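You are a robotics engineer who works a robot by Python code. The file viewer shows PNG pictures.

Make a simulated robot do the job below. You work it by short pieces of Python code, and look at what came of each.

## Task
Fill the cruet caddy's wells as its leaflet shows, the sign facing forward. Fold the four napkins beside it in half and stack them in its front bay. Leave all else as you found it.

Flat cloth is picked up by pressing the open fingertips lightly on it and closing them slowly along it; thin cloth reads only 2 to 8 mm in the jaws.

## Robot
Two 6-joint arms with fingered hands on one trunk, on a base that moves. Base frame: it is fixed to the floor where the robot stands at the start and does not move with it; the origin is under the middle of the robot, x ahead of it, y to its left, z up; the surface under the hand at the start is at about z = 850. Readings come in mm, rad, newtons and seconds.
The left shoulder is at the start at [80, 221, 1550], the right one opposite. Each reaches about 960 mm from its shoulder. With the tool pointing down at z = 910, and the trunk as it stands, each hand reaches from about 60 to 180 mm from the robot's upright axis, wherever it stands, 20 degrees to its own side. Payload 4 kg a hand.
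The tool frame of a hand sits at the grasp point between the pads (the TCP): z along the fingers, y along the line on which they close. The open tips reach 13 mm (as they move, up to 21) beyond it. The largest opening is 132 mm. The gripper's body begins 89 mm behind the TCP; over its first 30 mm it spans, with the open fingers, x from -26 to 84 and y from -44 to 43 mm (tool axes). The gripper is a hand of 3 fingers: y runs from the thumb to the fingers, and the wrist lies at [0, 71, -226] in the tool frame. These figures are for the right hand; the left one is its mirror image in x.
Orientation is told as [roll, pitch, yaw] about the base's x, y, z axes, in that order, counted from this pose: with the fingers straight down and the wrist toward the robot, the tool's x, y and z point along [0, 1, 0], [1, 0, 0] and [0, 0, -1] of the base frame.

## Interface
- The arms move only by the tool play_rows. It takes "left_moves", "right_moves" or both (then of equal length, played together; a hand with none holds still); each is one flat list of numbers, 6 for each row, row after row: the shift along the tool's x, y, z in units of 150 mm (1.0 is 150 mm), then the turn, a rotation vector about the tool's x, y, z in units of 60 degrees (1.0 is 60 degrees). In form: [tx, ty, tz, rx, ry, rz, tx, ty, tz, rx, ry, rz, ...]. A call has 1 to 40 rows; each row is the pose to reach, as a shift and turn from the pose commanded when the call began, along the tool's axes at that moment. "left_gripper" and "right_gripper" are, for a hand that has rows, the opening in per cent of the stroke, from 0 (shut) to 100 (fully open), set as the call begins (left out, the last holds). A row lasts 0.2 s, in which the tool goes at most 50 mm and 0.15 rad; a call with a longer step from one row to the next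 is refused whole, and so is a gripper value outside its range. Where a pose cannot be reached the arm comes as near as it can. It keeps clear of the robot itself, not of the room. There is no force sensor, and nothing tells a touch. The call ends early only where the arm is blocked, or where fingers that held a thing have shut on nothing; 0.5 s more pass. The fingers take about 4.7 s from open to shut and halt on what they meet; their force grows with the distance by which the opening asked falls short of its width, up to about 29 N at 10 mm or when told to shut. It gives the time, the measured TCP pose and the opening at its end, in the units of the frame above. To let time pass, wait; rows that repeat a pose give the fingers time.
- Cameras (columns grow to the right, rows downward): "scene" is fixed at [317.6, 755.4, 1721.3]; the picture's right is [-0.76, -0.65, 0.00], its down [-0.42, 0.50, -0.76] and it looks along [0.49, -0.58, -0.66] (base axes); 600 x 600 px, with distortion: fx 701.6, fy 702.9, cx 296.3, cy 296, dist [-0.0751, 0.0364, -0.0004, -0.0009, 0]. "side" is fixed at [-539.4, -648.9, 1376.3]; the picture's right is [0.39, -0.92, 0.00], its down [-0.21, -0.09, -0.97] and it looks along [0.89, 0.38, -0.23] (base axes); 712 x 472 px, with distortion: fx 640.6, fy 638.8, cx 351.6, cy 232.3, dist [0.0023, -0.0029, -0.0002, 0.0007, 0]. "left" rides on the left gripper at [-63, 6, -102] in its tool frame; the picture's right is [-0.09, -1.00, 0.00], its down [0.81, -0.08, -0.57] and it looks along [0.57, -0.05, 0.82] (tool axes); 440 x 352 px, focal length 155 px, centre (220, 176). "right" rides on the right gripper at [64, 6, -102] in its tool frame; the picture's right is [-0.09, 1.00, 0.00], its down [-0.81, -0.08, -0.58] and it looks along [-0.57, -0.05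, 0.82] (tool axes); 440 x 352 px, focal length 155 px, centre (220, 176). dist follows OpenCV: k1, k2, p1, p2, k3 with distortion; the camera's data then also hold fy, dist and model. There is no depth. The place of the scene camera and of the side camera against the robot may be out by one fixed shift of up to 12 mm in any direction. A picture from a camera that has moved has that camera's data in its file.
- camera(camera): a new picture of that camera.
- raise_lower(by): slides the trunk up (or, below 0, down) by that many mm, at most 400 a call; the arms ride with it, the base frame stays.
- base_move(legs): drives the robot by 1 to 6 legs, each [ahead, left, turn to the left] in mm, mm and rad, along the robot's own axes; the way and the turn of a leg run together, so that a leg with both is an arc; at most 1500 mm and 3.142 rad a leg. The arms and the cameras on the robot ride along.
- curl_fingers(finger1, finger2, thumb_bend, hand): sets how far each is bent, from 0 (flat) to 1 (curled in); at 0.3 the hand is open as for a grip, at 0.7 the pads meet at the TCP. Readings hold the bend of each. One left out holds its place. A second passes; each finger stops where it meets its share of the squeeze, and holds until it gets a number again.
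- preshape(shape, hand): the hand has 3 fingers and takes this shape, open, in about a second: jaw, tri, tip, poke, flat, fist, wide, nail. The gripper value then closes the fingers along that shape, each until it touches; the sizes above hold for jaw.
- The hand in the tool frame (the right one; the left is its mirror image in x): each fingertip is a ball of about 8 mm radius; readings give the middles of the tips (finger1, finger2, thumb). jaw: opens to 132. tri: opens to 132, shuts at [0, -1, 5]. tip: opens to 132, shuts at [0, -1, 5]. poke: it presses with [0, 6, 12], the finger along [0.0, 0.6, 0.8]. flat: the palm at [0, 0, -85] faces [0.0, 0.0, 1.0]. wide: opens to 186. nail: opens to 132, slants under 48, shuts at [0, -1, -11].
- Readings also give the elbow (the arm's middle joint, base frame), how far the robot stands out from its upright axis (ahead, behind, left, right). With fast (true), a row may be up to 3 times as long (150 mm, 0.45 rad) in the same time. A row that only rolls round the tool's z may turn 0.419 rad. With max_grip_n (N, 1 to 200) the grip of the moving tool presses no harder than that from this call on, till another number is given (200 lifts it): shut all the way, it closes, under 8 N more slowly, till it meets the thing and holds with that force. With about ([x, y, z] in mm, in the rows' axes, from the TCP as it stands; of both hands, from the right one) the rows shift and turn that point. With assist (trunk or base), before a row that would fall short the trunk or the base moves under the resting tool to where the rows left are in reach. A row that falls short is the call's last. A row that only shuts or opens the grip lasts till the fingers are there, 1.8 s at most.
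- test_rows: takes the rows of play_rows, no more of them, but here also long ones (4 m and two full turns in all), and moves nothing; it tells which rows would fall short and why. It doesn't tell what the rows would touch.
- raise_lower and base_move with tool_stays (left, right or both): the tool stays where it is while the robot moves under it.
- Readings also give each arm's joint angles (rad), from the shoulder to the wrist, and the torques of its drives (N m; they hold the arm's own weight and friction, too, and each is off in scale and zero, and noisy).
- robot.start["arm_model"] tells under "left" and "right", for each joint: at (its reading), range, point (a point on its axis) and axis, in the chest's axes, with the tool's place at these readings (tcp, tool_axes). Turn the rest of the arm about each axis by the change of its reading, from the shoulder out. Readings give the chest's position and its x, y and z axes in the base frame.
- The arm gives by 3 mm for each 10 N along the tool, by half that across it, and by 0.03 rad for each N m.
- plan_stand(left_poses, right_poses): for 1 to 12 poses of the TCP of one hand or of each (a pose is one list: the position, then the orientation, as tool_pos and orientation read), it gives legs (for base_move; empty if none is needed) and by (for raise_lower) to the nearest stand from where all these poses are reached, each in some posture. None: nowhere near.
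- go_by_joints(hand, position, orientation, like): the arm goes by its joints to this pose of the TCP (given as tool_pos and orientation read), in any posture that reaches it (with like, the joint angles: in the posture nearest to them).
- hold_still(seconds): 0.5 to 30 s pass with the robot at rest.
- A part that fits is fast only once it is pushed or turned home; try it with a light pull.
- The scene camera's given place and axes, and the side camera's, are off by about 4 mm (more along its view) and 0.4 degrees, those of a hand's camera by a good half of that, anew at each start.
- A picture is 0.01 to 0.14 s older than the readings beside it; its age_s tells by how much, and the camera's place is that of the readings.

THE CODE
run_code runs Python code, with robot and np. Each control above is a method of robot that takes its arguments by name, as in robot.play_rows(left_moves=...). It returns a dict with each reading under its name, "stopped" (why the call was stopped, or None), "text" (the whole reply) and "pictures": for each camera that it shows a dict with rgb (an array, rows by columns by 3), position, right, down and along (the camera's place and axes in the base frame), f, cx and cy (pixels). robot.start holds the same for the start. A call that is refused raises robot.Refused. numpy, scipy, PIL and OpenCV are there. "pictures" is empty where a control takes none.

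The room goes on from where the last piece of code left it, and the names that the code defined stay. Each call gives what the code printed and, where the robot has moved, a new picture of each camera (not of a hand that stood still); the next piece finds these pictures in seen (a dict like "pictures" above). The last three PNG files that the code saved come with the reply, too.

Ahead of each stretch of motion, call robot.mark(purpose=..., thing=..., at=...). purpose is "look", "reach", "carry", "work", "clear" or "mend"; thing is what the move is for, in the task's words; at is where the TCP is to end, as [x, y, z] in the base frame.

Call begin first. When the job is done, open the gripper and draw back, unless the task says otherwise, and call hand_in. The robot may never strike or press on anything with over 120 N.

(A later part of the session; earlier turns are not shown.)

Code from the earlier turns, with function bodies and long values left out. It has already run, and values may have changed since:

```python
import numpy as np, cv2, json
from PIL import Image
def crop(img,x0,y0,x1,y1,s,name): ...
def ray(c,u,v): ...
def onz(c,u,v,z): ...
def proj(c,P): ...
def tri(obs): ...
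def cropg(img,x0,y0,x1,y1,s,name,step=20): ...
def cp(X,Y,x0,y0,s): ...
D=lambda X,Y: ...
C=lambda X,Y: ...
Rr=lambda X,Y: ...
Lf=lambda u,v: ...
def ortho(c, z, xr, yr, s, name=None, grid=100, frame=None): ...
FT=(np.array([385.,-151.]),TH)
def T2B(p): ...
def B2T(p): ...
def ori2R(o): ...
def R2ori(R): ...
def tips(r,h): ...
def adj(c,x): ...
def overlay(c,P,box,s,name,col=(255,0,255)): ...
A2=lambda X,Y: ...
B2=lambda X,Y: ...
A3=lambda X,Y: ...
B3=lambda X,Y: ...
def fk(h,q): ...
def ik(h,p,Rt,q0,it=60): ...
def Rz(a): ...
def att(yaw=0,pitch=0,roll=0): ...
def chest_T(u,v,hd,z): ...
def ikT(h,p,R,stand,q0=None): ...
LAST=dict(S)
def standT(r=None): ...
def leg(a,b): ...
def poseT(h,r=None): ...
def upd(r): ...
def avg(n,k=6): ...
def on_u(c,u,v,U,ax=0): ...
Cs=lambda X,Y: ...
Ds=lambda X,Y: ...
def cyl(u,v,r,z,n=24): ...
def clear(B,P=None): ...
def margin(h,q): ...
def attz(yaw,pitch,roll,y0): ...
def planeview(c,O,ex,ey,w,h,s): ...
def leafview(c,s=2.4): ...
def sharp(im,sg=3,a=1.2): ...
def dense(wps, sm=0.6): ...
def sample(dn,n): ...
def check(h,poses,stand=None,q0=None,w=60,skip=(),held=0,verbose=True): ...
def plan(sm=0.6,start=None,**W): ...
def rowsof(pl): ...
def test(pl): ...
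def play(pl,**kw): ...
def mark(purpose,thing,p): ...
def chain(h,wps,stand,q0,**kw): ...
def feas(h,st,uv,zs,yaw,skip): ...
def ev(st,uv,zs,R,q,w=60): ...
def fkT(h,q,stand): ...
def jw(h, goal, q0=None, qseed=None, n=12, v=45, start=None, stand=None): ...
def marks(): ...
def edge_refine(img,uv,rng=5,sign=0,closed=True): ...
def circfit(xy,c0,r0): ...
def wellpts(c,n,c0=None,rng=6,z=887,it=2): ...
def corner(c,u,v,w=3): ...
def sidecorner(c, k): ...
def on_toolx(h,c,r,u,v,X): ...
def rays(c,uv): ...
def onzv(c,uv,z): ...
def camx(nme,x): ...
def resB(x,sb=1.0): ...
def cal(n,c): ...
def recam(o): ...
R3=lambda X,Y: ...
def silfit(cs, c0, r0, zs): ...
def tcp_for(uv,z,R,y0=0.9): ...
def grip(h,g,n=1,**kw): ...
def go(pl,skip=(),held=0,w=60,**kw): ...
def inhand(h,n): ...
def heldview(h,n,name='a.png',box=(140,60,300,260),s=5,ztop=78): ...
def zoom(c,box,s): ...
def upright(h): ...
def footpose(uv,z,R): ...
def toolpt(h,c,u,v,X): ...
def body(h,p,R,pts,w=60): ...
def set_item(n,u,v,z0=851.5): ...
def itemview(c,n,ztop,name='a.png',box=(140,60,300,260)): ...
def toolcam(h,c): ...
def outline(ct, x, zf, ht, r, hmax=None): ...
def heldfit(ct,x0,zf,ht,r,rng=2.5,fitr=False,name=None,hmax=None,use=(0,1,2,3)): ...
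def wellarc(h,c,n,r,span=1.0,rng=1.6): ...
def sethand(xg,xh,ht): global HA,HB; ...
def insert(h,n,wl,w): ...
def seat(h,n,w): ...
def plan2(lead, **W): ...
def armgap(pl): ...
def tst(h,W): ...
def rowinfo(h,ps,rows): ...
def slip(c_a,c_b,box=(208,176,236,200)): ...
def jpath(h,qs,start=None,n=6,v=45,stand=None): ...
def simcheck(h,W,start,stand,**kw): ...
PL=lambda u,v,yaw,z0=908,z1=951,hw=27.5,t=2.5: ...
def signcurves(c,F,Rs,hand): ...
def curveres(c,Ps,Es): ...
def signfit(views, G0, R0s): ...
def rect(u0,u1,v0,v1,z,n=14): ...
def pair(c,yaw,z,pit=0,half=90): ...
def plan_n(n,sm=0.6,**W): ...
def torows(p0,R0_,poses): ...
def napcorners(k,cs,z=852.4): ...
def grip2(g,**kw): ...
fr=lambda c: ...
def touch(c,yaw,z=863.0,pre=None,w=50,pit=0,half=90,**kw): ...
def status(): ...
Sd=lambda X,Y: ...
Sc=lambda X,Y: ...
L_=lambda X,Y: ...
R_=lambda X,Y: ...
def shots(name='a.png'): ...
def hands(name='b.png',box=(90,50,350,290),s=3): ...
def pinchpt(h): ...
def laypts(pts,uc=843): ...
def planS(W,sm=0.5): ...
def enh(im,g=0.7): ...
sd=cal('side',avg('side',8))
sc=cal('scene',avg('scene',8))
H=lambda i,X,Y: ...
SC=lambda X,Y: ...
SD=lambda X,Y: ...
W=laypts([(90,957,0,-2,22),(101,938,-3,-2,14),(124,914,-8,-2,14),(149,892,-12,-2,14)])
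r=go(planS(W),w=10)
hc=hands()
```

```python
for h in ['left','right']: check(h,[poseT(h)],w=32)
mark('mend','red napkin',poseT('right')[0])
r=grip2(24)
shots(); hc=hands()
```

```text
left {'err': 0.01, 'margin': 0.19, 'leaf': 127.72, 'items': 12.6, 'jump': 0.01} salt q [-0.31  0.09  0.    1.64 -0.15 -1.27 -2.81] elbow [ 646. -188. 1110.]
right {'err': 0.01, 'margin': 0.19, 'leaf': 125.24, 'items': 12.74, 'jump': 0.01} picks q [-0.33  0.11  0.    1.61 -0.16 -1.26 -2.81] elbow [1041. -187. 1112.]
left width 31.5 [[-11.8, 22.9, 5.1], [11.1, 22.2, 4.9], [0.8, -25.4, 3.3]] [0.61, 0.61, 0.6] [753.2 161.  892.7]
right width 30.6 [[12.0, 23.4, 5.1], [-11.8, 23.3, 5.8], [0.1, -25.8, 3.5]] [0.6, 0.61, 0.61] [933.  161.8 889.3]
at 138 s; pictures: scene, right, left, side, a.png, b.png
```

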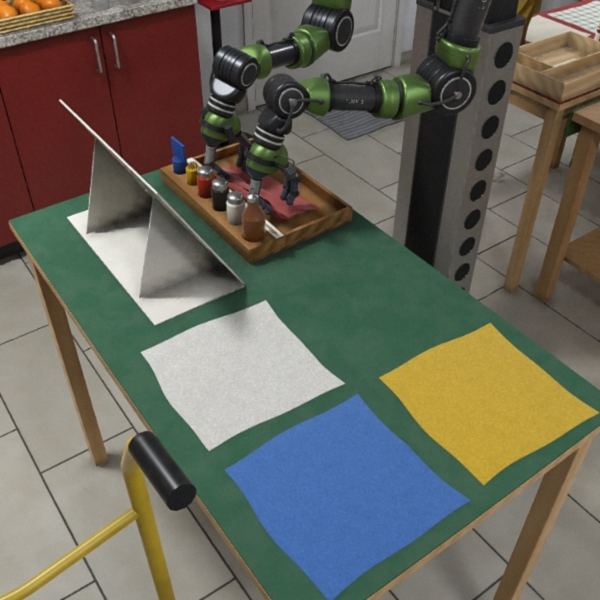

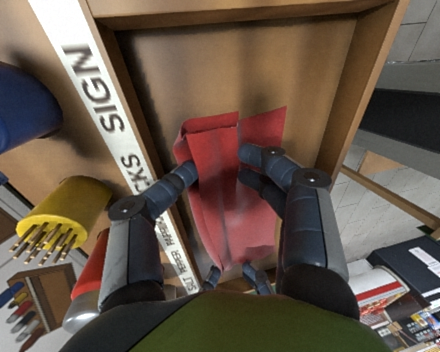

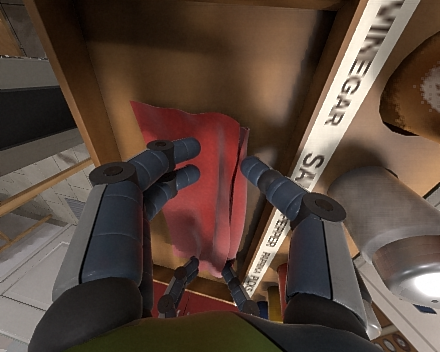

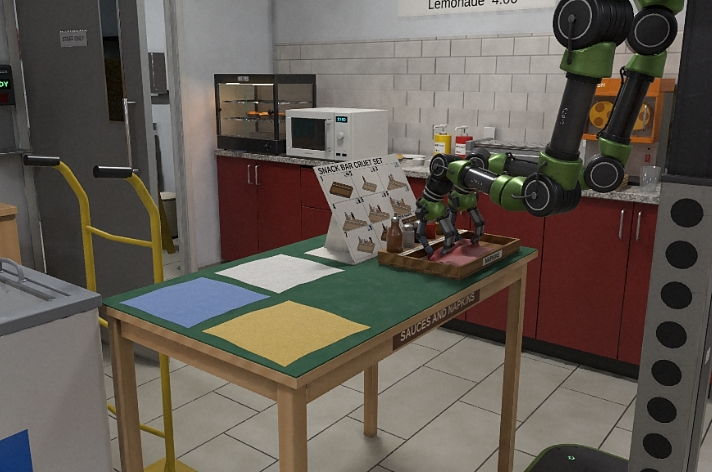

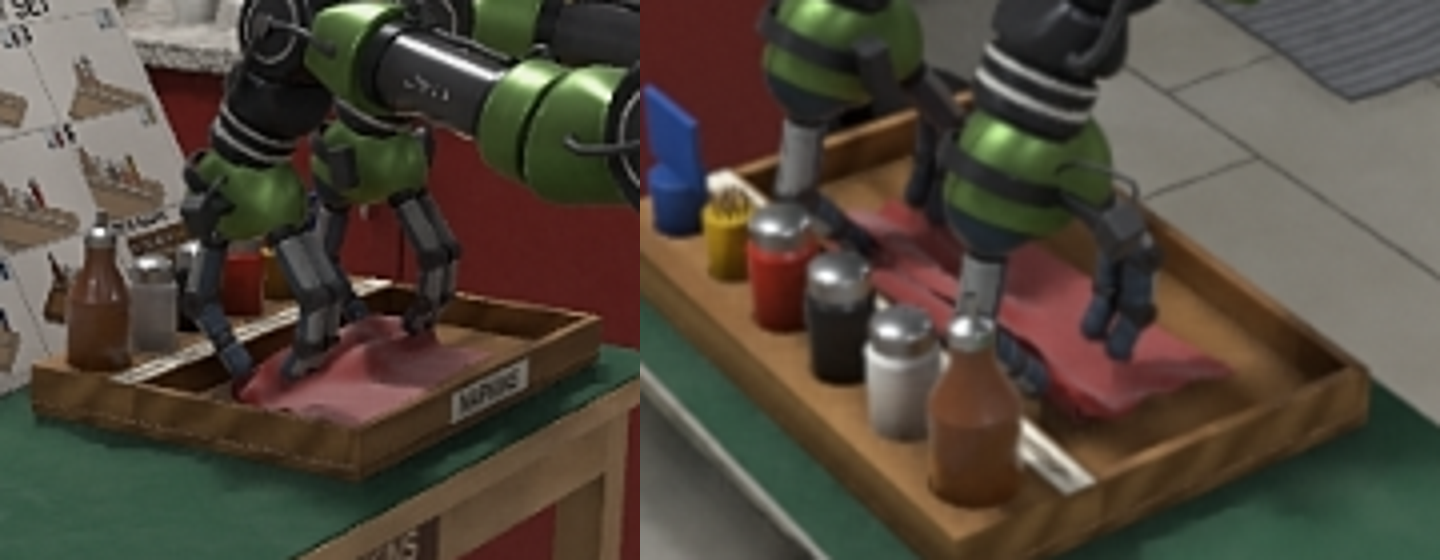

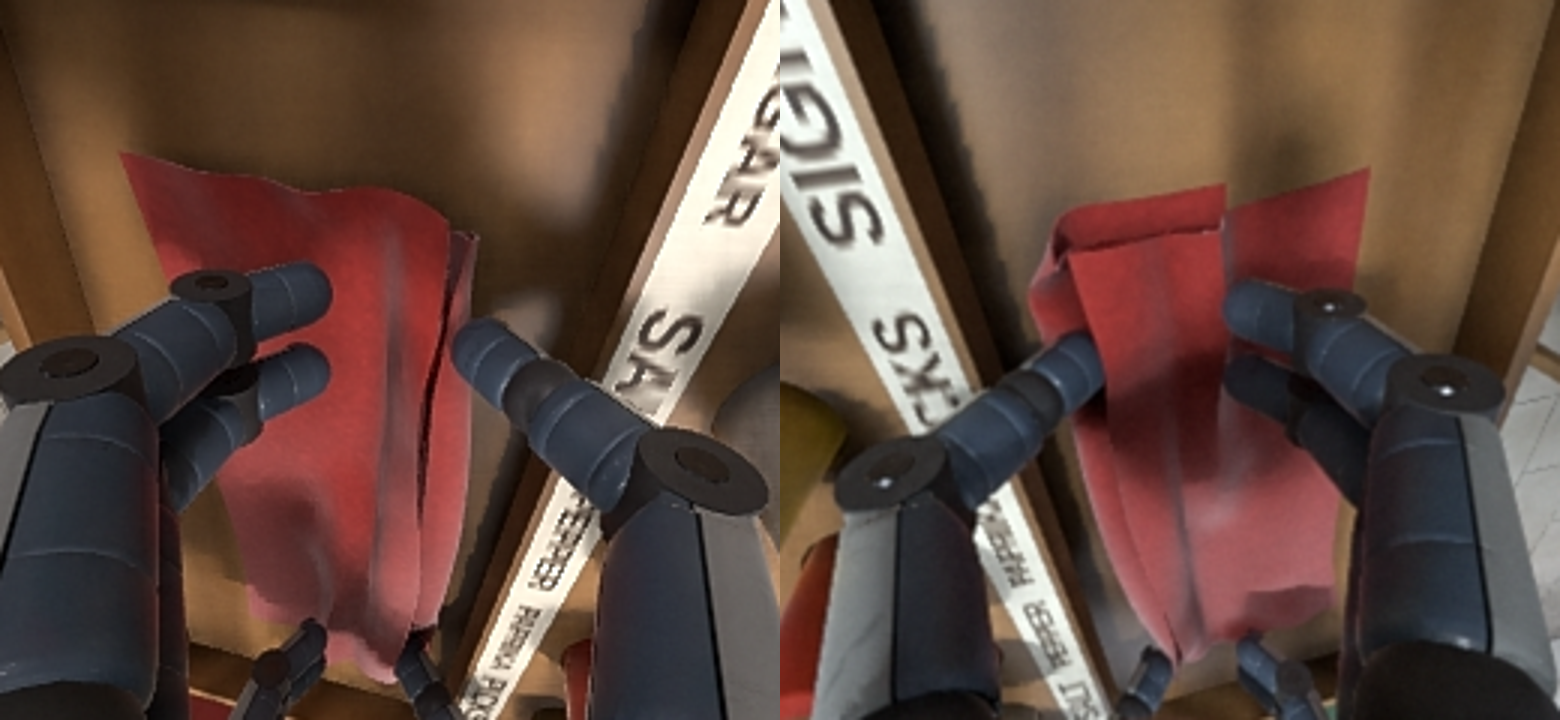

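```python
hc=[cal(h,avg(h,8)) for h in ['left','right']]
a=ortho(hc[0],860,(690,860),(30,220),4.5,None,20,FT); b=ortho(hc[1],860,(830,1000),(30,220),4.5,None,20,FT)
Image.fromarray(enh(np.hstack([a,b]))).save('a.png')
sd=cal('side',avg('side',8)); sc=cal('scene',avg('scene',8))
Image.fromarray(enh(ortho(sc,860,(680,1000),(30,220),4.5,None,20,FT))).save('b.png')
Image.fromarray(enh(zoom(sd,(425,220,505,275),16))).save('c.png')
```

```text
at 138 s; pictures: a.png, b.png, c.png
```

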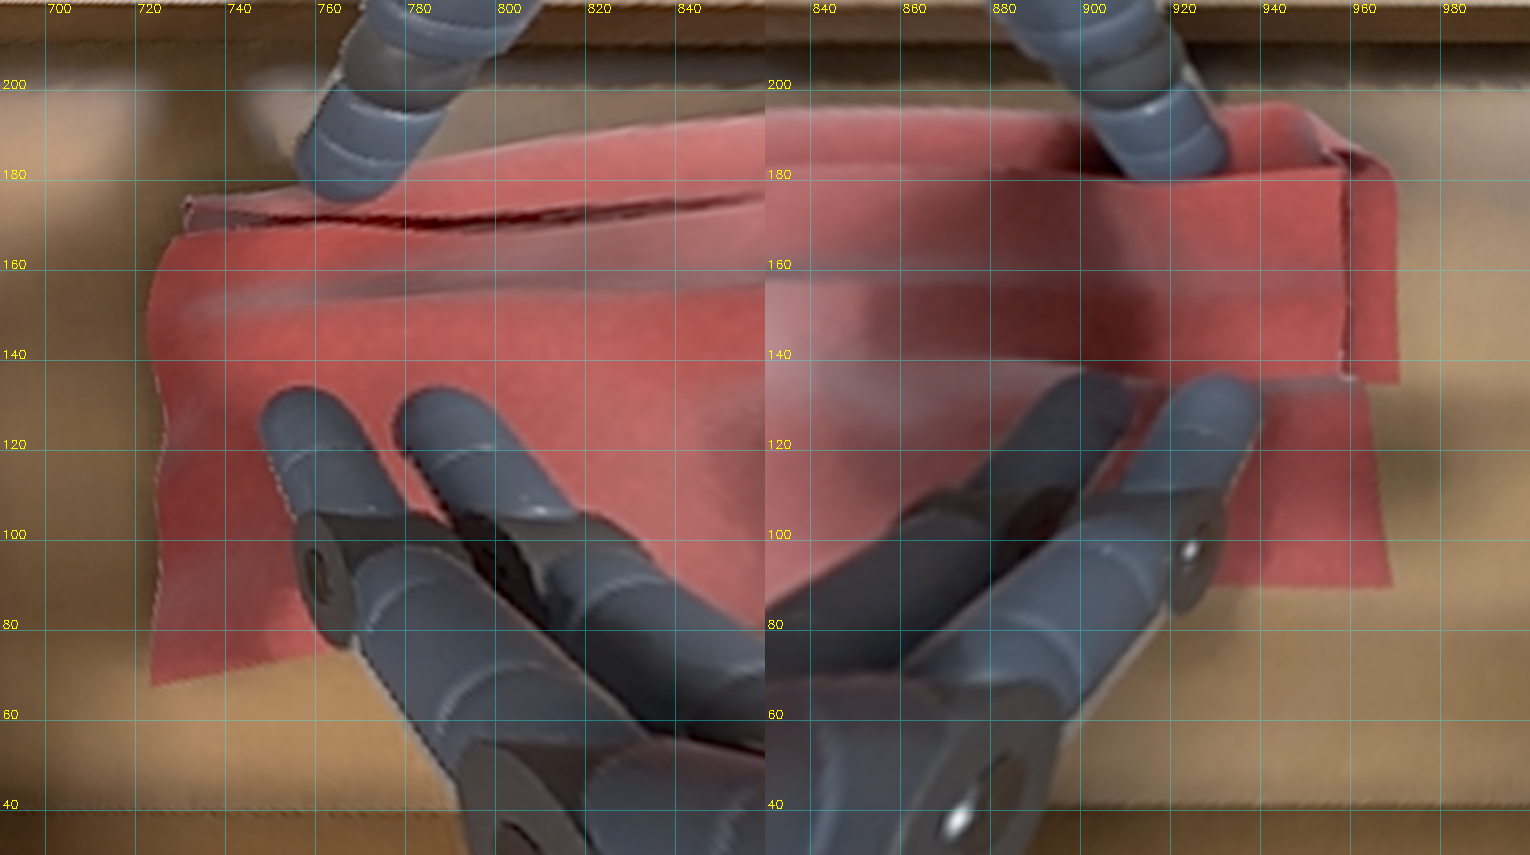

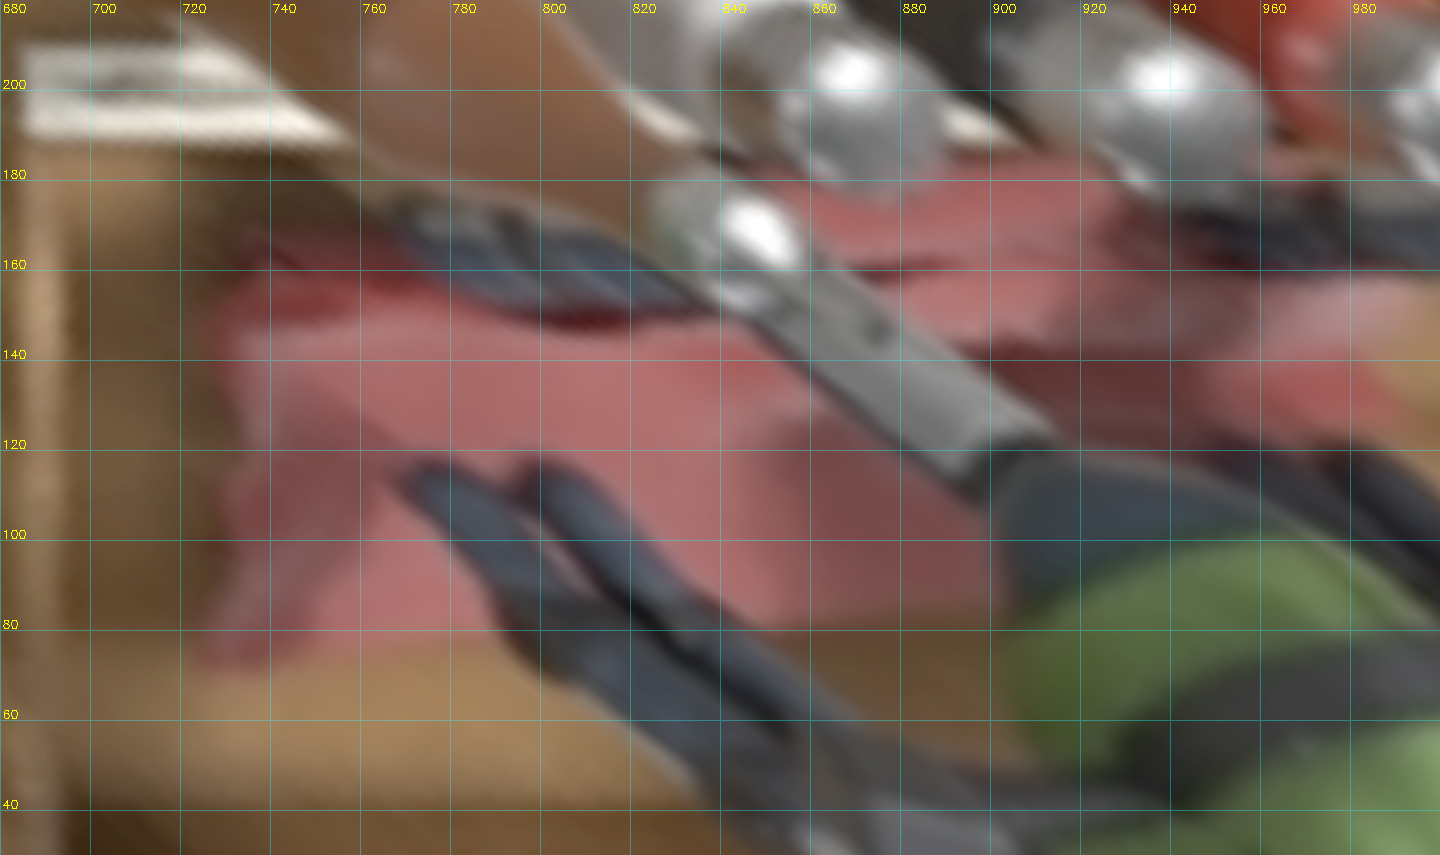

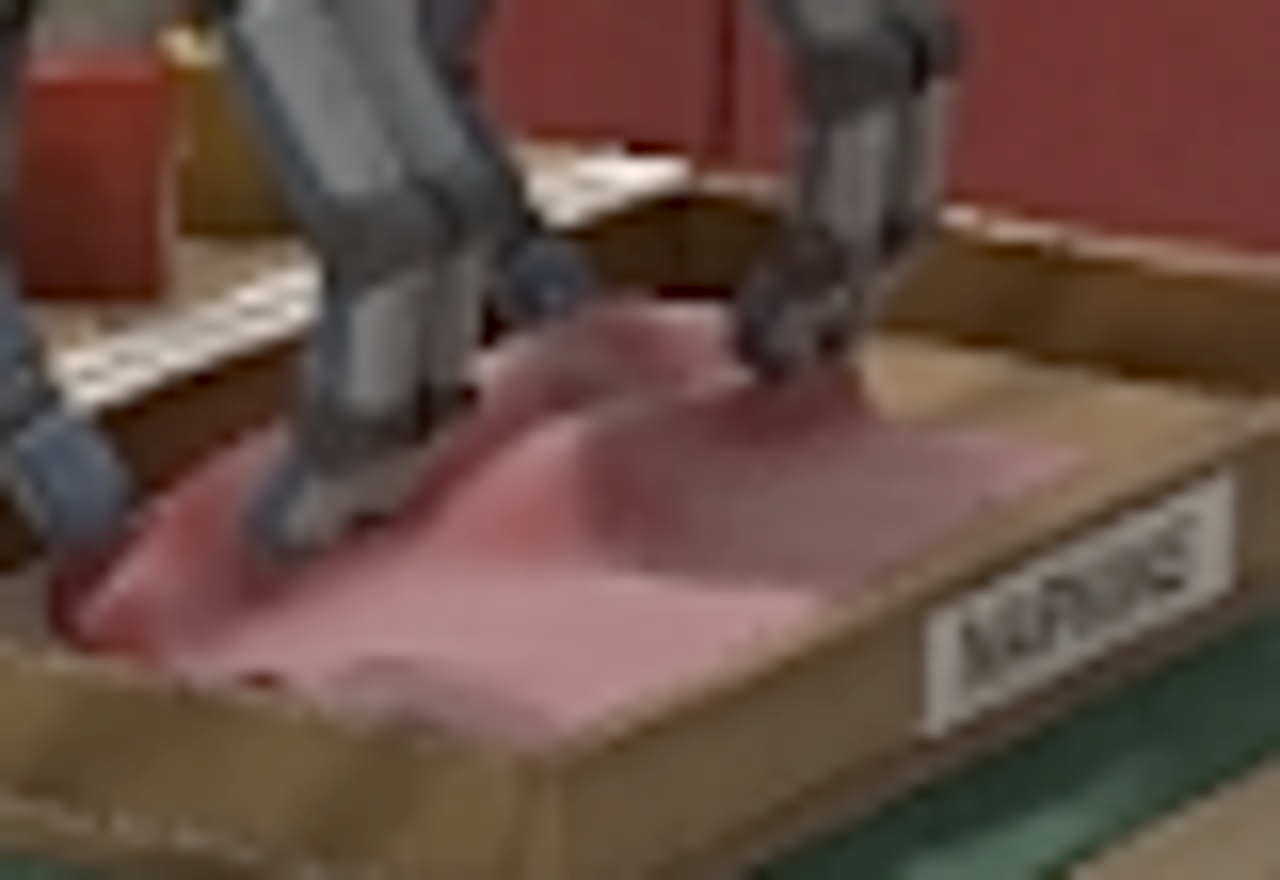

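```python
RL=Rz(np.radians(7))@att(180); RR=att(180)
pl0,pr0=poseT('left')[0],poseT('right')[0]
fl=np.array([749,75.5,0]); tl=fl-RL@[0,25.5,0]; tl[2]=882
tr=np.array([941,108.5,882.])
W={'left':[(pl0+[0,1,14],att(180,-10),20),(pl0+[0,-18,26],att(180,-5),25),(tl+[0,6,22],RL,25),(tl,RL,15)],
   'right':[(pr0+[0,2,16],att(180,-10),20),(pr0+[0,-16,30],att(180,-5),25),(tr+[0,0,26],RR,25),(tr,RR,15)]}
pl=planS(W); print(tl,len(pl['left']))
mark('mend','red napkin',tr)
for h in pl: check(h,pl[h],w=35)
n1=3
r=go({h:pl[h][:n1] for h in pl},w=32)
r=go({h:pl[h][n1:] for h in pl},w=35,left_gripper=26.5,right_gripper=10.6)
print(r['left_fingertips'],r['right_fingertips'])
shots(); hc=hands()
```

```text
[745.89 100.81 882.  ] 7
left {'err': 0.03, 'margin': 0.19, 'leaf': 130.73, 'items': 12.51, 'jump': 0.11} salt q [-0.42 -0.18  0.    1.87 -0.39 -1.1  -2.52] elbow [ 611. -282. 1104.]
right {'err': 0.03, 'margin': 0.2, 'leaf': 128.08, 'items': 12.8, 'jump': 0.1} picks q [-0.41 -0.16  0.    1.85 -0.29 -1.05 -2.69] elbow [1073. -280. 1104.]
left {'err': 0.03, 'margin': 0.19, 'leaf': 131.23, 'items': 13.04, 'jump': 0.09} salt q [-0.36 -0.05  0.    1.85 -0.24 -1.22 -2.73] elbow [ 631. -237. 1104.]
right {'err': 0.03, 'margin': 0.2, 'leaf': 128.57, 'items': 13.32, 'jump': 0.1} picks q [-0.37 -0.03  0.    1.83 -0.22 -1.22 -2.76] elbow [1056. -236. 1104.]
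left 3 rows; at [751.6 134.5 914.7] err [ 0.1 -1.2  0.4] rot [-0.27  0.16 -0.11] w 31.5
right 3 rows; at [935.4 136.  916.2] err [ 0.5 -1.6  0.6] rot [-0.12  0.23 -0.03] w 30.8
left {'err': 0.03, 'margin': 0.38, 'leaf': 181.76, 'items': 67.02, 'jump': 0.11} salt q [-0.42 -0.18  0.    1.87 -0.39 -1.1  -2.52] elbow [ 611. -282. 1104.]
right {'err': 0.03, 'margin': 0.27, 'leaf': 181.31, 'items': 69.36, 'jump': 0.08} picks q [-0.41 -0.16  0.    1.85 -0.29 -1.05 -2.69] elbow [1073. -280. 1104.]
left 4 rows; at [745.7 102.1 881.1] err [-0.2  1.3 -0.9] rot [-0.01  0.11  0.26] w 35.0
right 4 rows; at [941.5 110.4 881.5] err [ 0.5  1.9 -0.5] rot [-0.11  0.23 -0.01] w 14.6
[[-11.8, 24.6, 5.0], [12.1, 24.5, 4.5], [-0.1, -27.3, 3.3]] [[12.4, 14.8, 5.3], [-11.9, 14.5, 5.0], [0.4, -16.0, 3.7]]
at 142 s; pictures: scene, right, left, side, a.png, b.png
```

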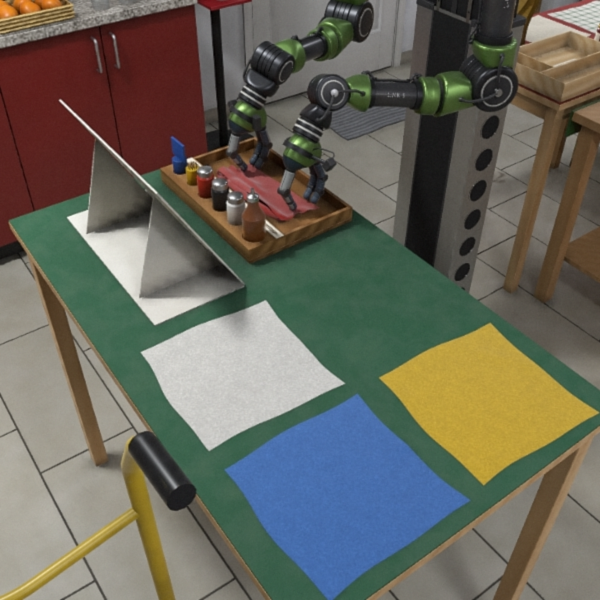

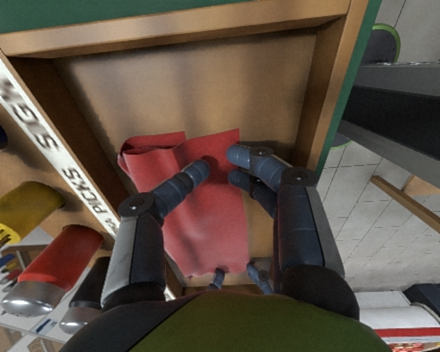

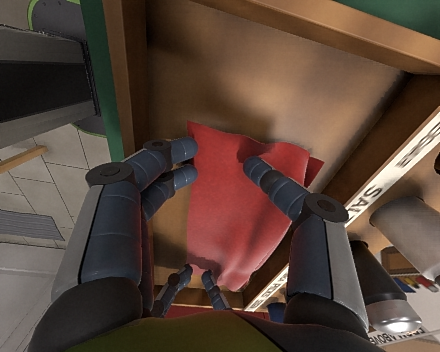

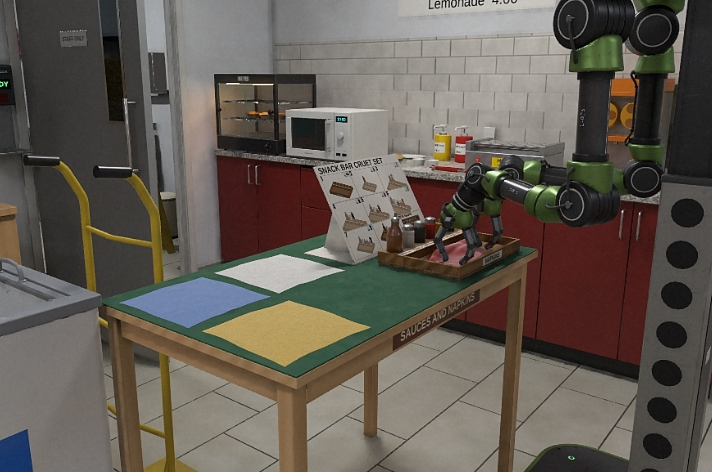

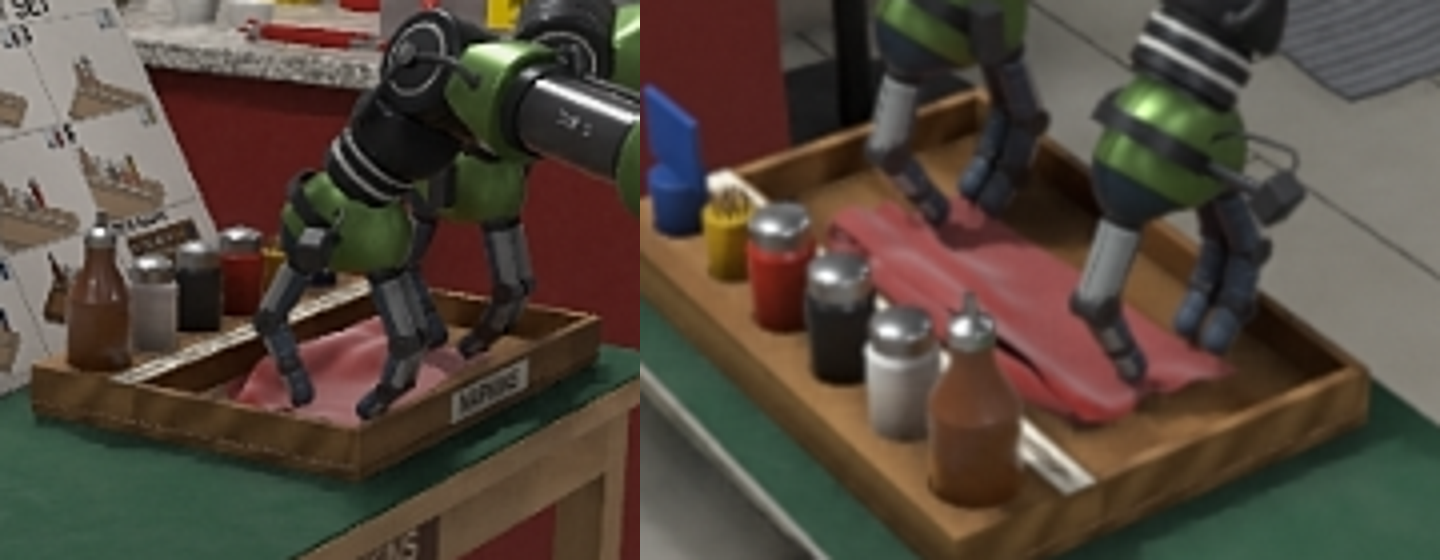

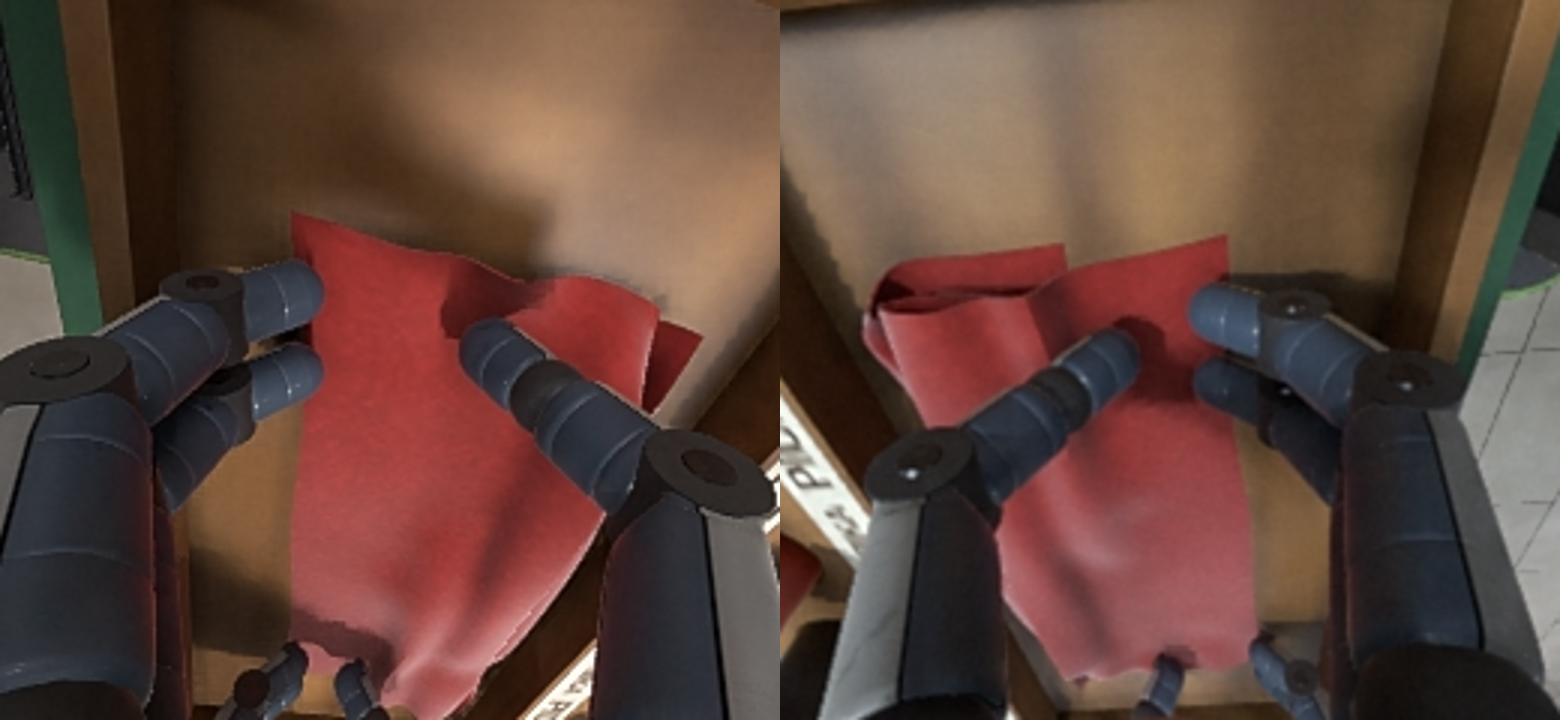

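```python
def tipsT(h):
    p,R=poseT(h); return np.array([p+R@np.array(t) for t in LAST[h+'_fingertips']])
def hview(z=860,name='a.png',box={'left':(690,830),'right':(860,1000)},vr=(30,220),s=5.5):
    ims=[];cs=[]
    for h in ['left','right']:
        c=cal(h,avg(h,6)); cs.append(c); im=np.ascontiguousarray(enh(ortho(c,z,box[h],vr,s,None,20,FT)))
        for t in tipsT(h): cv2.circle(im,(int((t[0]-box[h][0])*s),int((vr[1]-t[1])*s)),4,(0,255,0),-1)
        ims.append(im); print(h,tipsT(h).round(1).tolist())
    Image.fromarray(np.hstack(ims)).save(name); return cs
hc=hview()
```

```text
left [[737.1, 76.2, 876.1], [760.8, 79.3, 876.6], [742.1, 129.2, 877.8]]
right [[953.9, 95.6, 876.2], [929.6, 95.9, 876.6], [941.9, 126.4, 877.8]]
at 142 s; pictures: a.png
```

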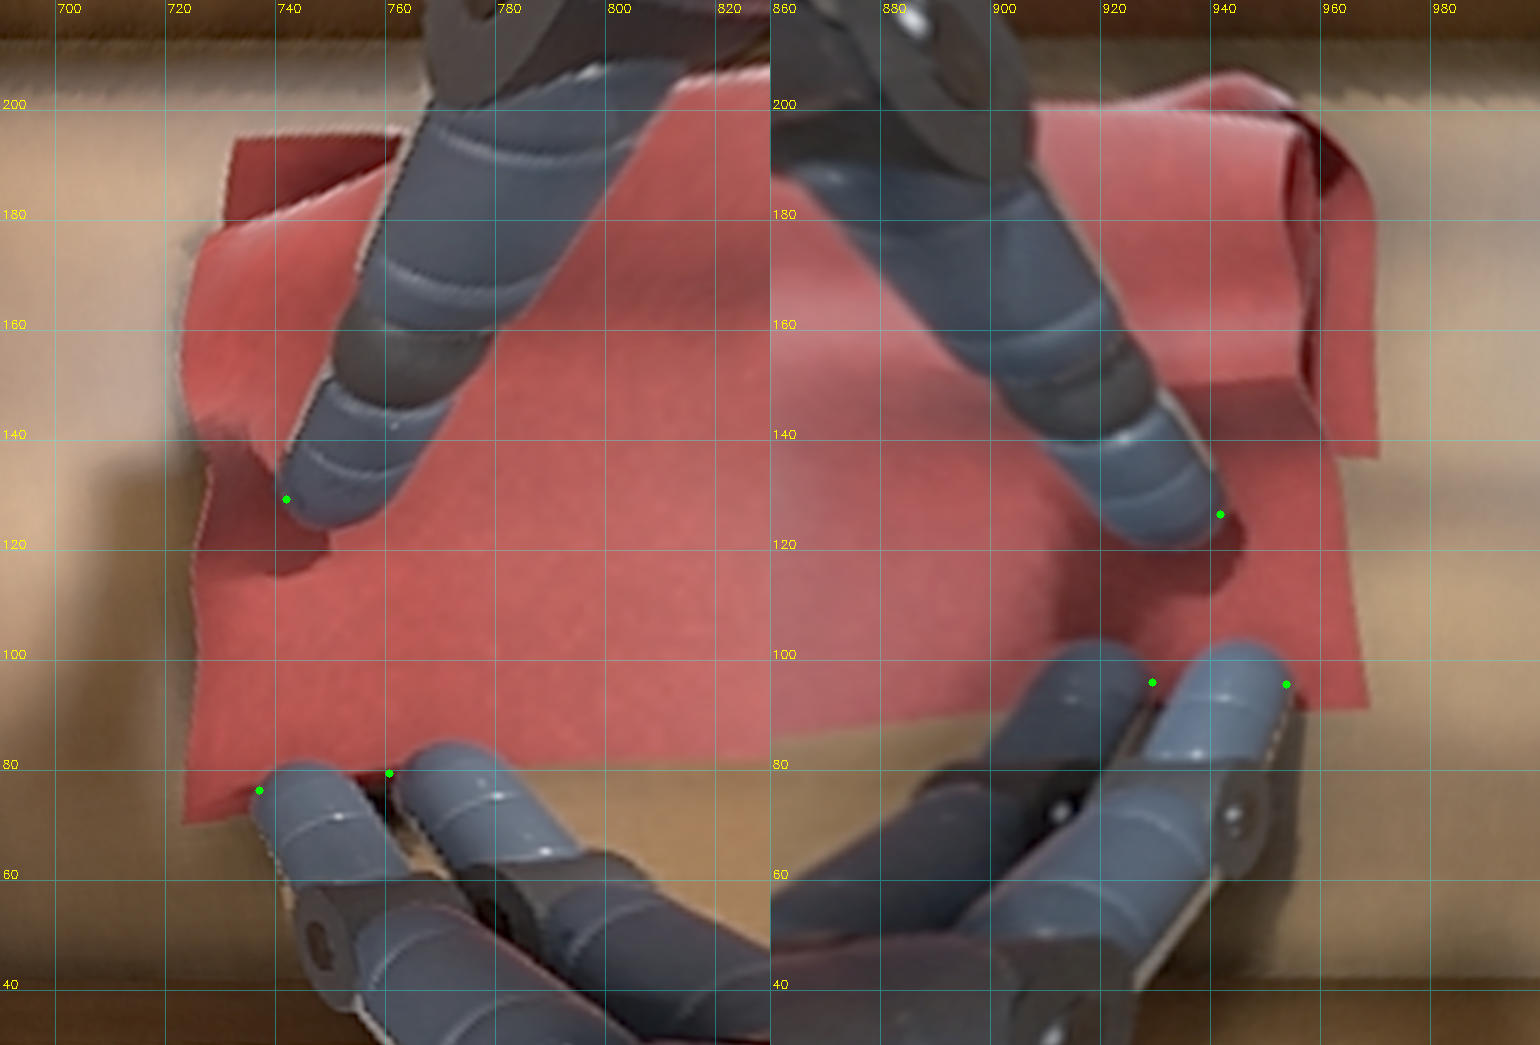

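```python
mark('mend','red napkin',[941,92,870.5])
t0=np.array(LAST['right_joint torques']); f0=np.array(LAST['right_fingertips'])
r=go(plan(sm=0.3,right=[([941,109,874],RR,8),([941,109,870.5],RR,3)]),w=15)
print(r['right_fingertips'],np.array(r['right_fingertips'])-f0,np.array(r['right_joint torques'])-t0)
print(tipsT('right').round(1))
```

```text
right {'err': 0.04, 'margin': 0.32, 'leaf': 179.66, 'items': 76.1, 'jump': 0.02} picks q [-0.41 -0.15  0.    1.81 -0.29 -1.02 -2.68] elbow [1073. -279. 1104.]
right 3 rows; at [940.1 110.7 877.2] err [-0.9  1.7  6.7] rot [ 0.69 -0.11  0.1 ] w 14.3
[[12.4, 14.8, 5.3], [-12.5, 13.5, 4.7], [0.7, -14.7, 3.7]] [[ 0.   0.   0. ]
 [-0.6 -1.  -0.3]
 [ 0.3  1.3  0. ]] [-1.54 -5.03  0.01 -6.12  0.62 -0.88  0.07]
[[952.5  96.  871.7]
 [927.6  97.3 872.3]
 [940.7 125.5 873.7]]
at 143 s; pictures: scene, right, side
```

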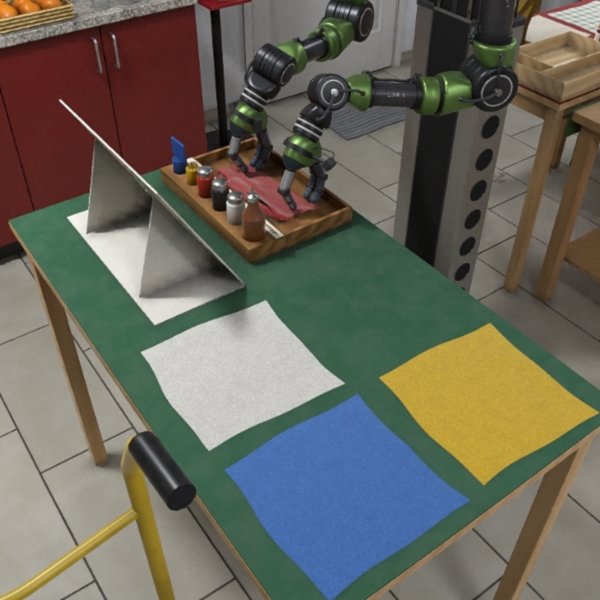

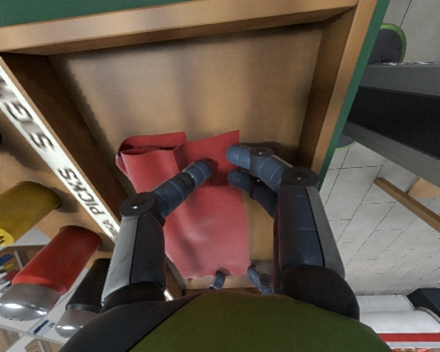

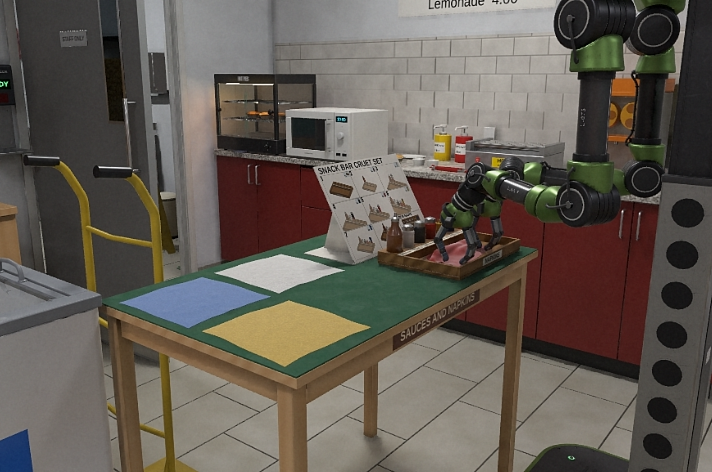

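```python
def rel(left=None,right=None,**kw):
    a={}
    for h,ds in (('left',left),('right',right)):
        if ds is None: continue
        R=poseT(h)[1]; a[h+'_moves']=[float(x) for d in ds for x in list(R.T@np.array(d,float)/150)+[0,0,0]]
    t0={h:np.array(LAST[h+'_joint torques']) for h in ('left','right')}
    r=upd(robot.play_rows(**a,**kw))
    for k in a:
        h=k[:-6]; print(h,poseT(h)[0].round(1),'w',r[h+'_width'],'tips',r[h+'_fingertips'],'tq',np.array(r[h+'_joint torques']).round(1))
    return r
FLOOR=863.5
mark('mend','red napkin',[941,91,877])
r=rel(right=[(0,0,4.5),(0,-4,4.5),(0,-9,4.5),(0,-14,4.5),(0,-18,4.5)])
hc=hview(z=864.3)
```

```text
right [940.   93.5 878.1] w 12.9 tips [[11.4, 15.6, 6.0], [-12.8, 15.2, 5.1], [0.4, -16.2, 5.2]] tq [-1.1  3.4 -1.4  4.6  0.3 -0.4  0.1]
left [[737.8, 76.4, 876.5], [761.5, 79.5, 876.9], [742.8, 129.3, 878.3]]
right [[951.5, 78.0, 871.9], [927.3, 78.3, 872.8], [940.4, 109.8, 873.1]]
at 145 s; pictures: scene, right, side, a.png
```

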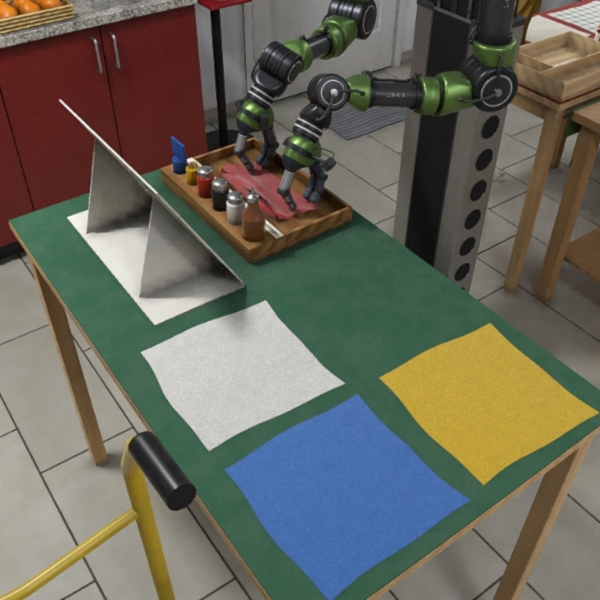

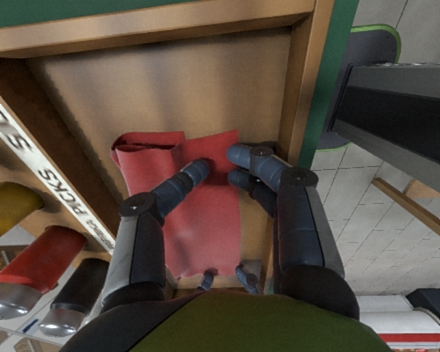

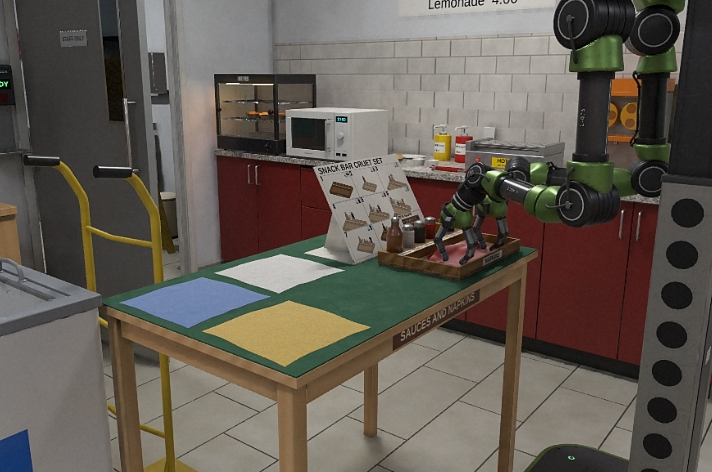

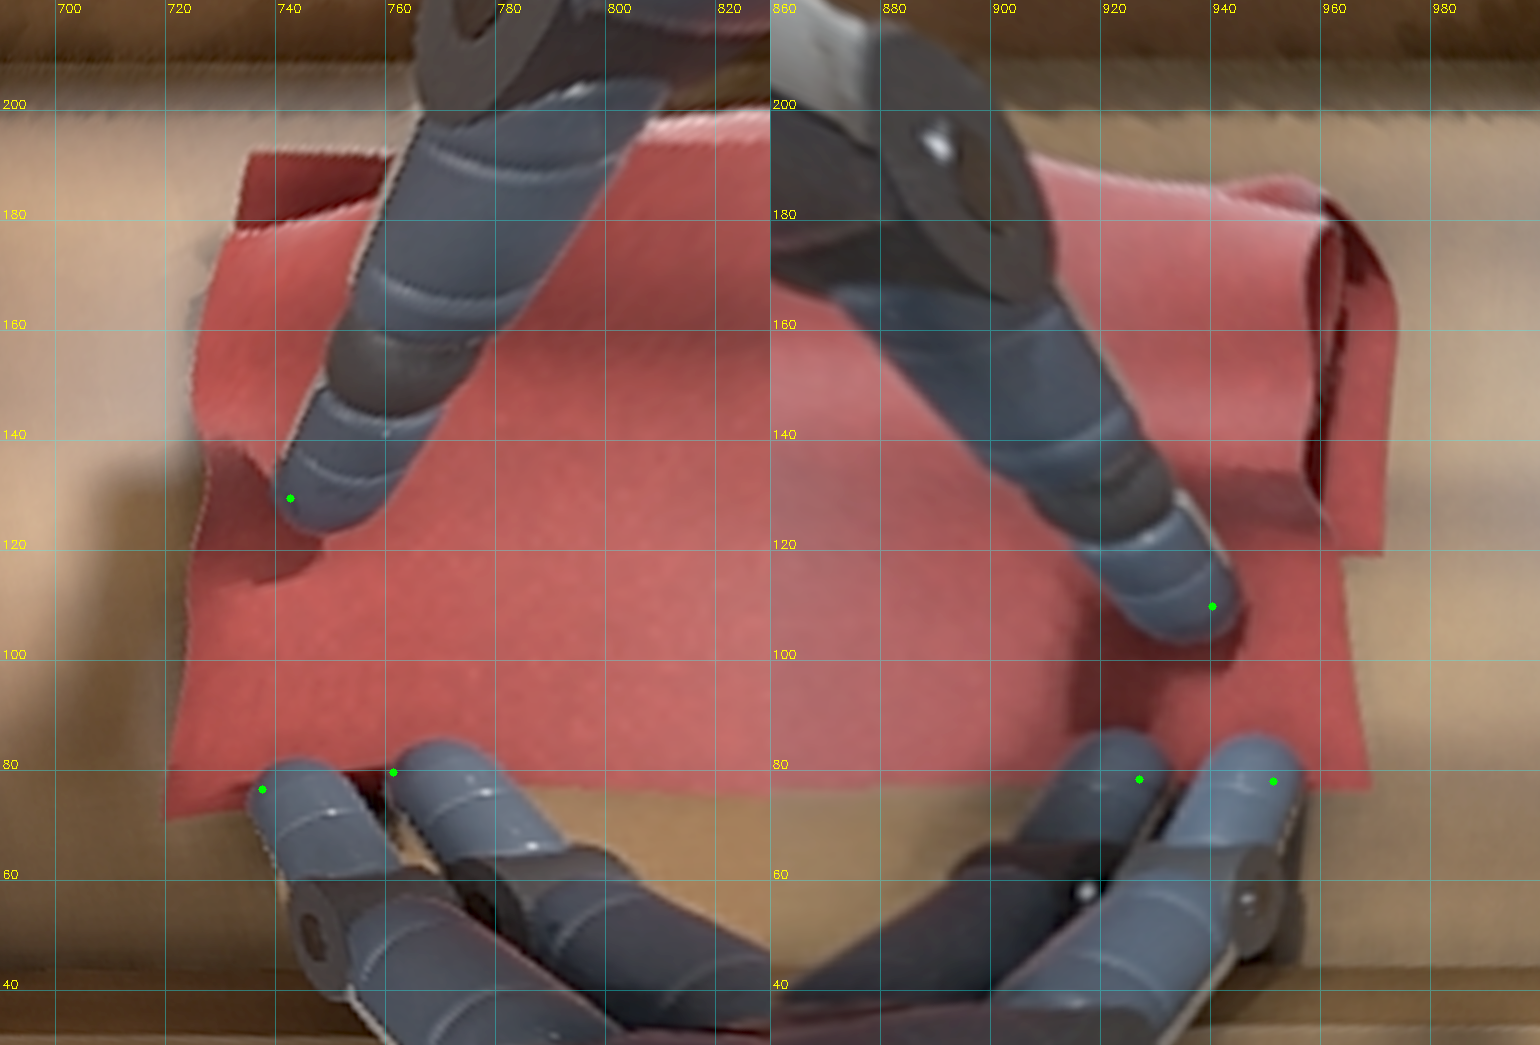

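```python
mark('mend','red napkin',[940,103,878])
r=rel(left=[(0,0,-2),(0,0,-3.5),(0,0,-5),(0,0,-6),(0,0,-6)],right=[(0,3,0.5),(0,6,0.5),(0,8.5,0.5),(0,10,0.5),(0,10,0.5)],right_gripper=26.5)
hc=hview(z=864.3); shots('b.png')
```

```text
left [746.3 102.6 877.1] w 35.5 tips [[-11.8, 24.6, 5.0], [12.1, 24.5, 4.5], [-0.3, -26.6, 4.4]] tq [ 1.   5.5  0.1  5.4 -0.3  0.3 -0.1]
right [940.5 101.4 877.5] w 35.7 tips [[11.9, 25.5, 4.9], [-11.6, 25.1, 5.4], [0.4, -27.8, 4.2]] tq [-1.1  5.  -1.2  5.1  0.2 -0.2  0.1]
left [[737.7, 76.7, 872.0], [761.4, 79.8, 872.5], [742.6, 128.9, 872.8]]
right [[952.4, 76.0, 872.3], [928.9, 76.4, 871.8], [940.8, 129.3, 873.6]]
at 146 s; pictures: scene, right, left, side, a.png, b.png
```

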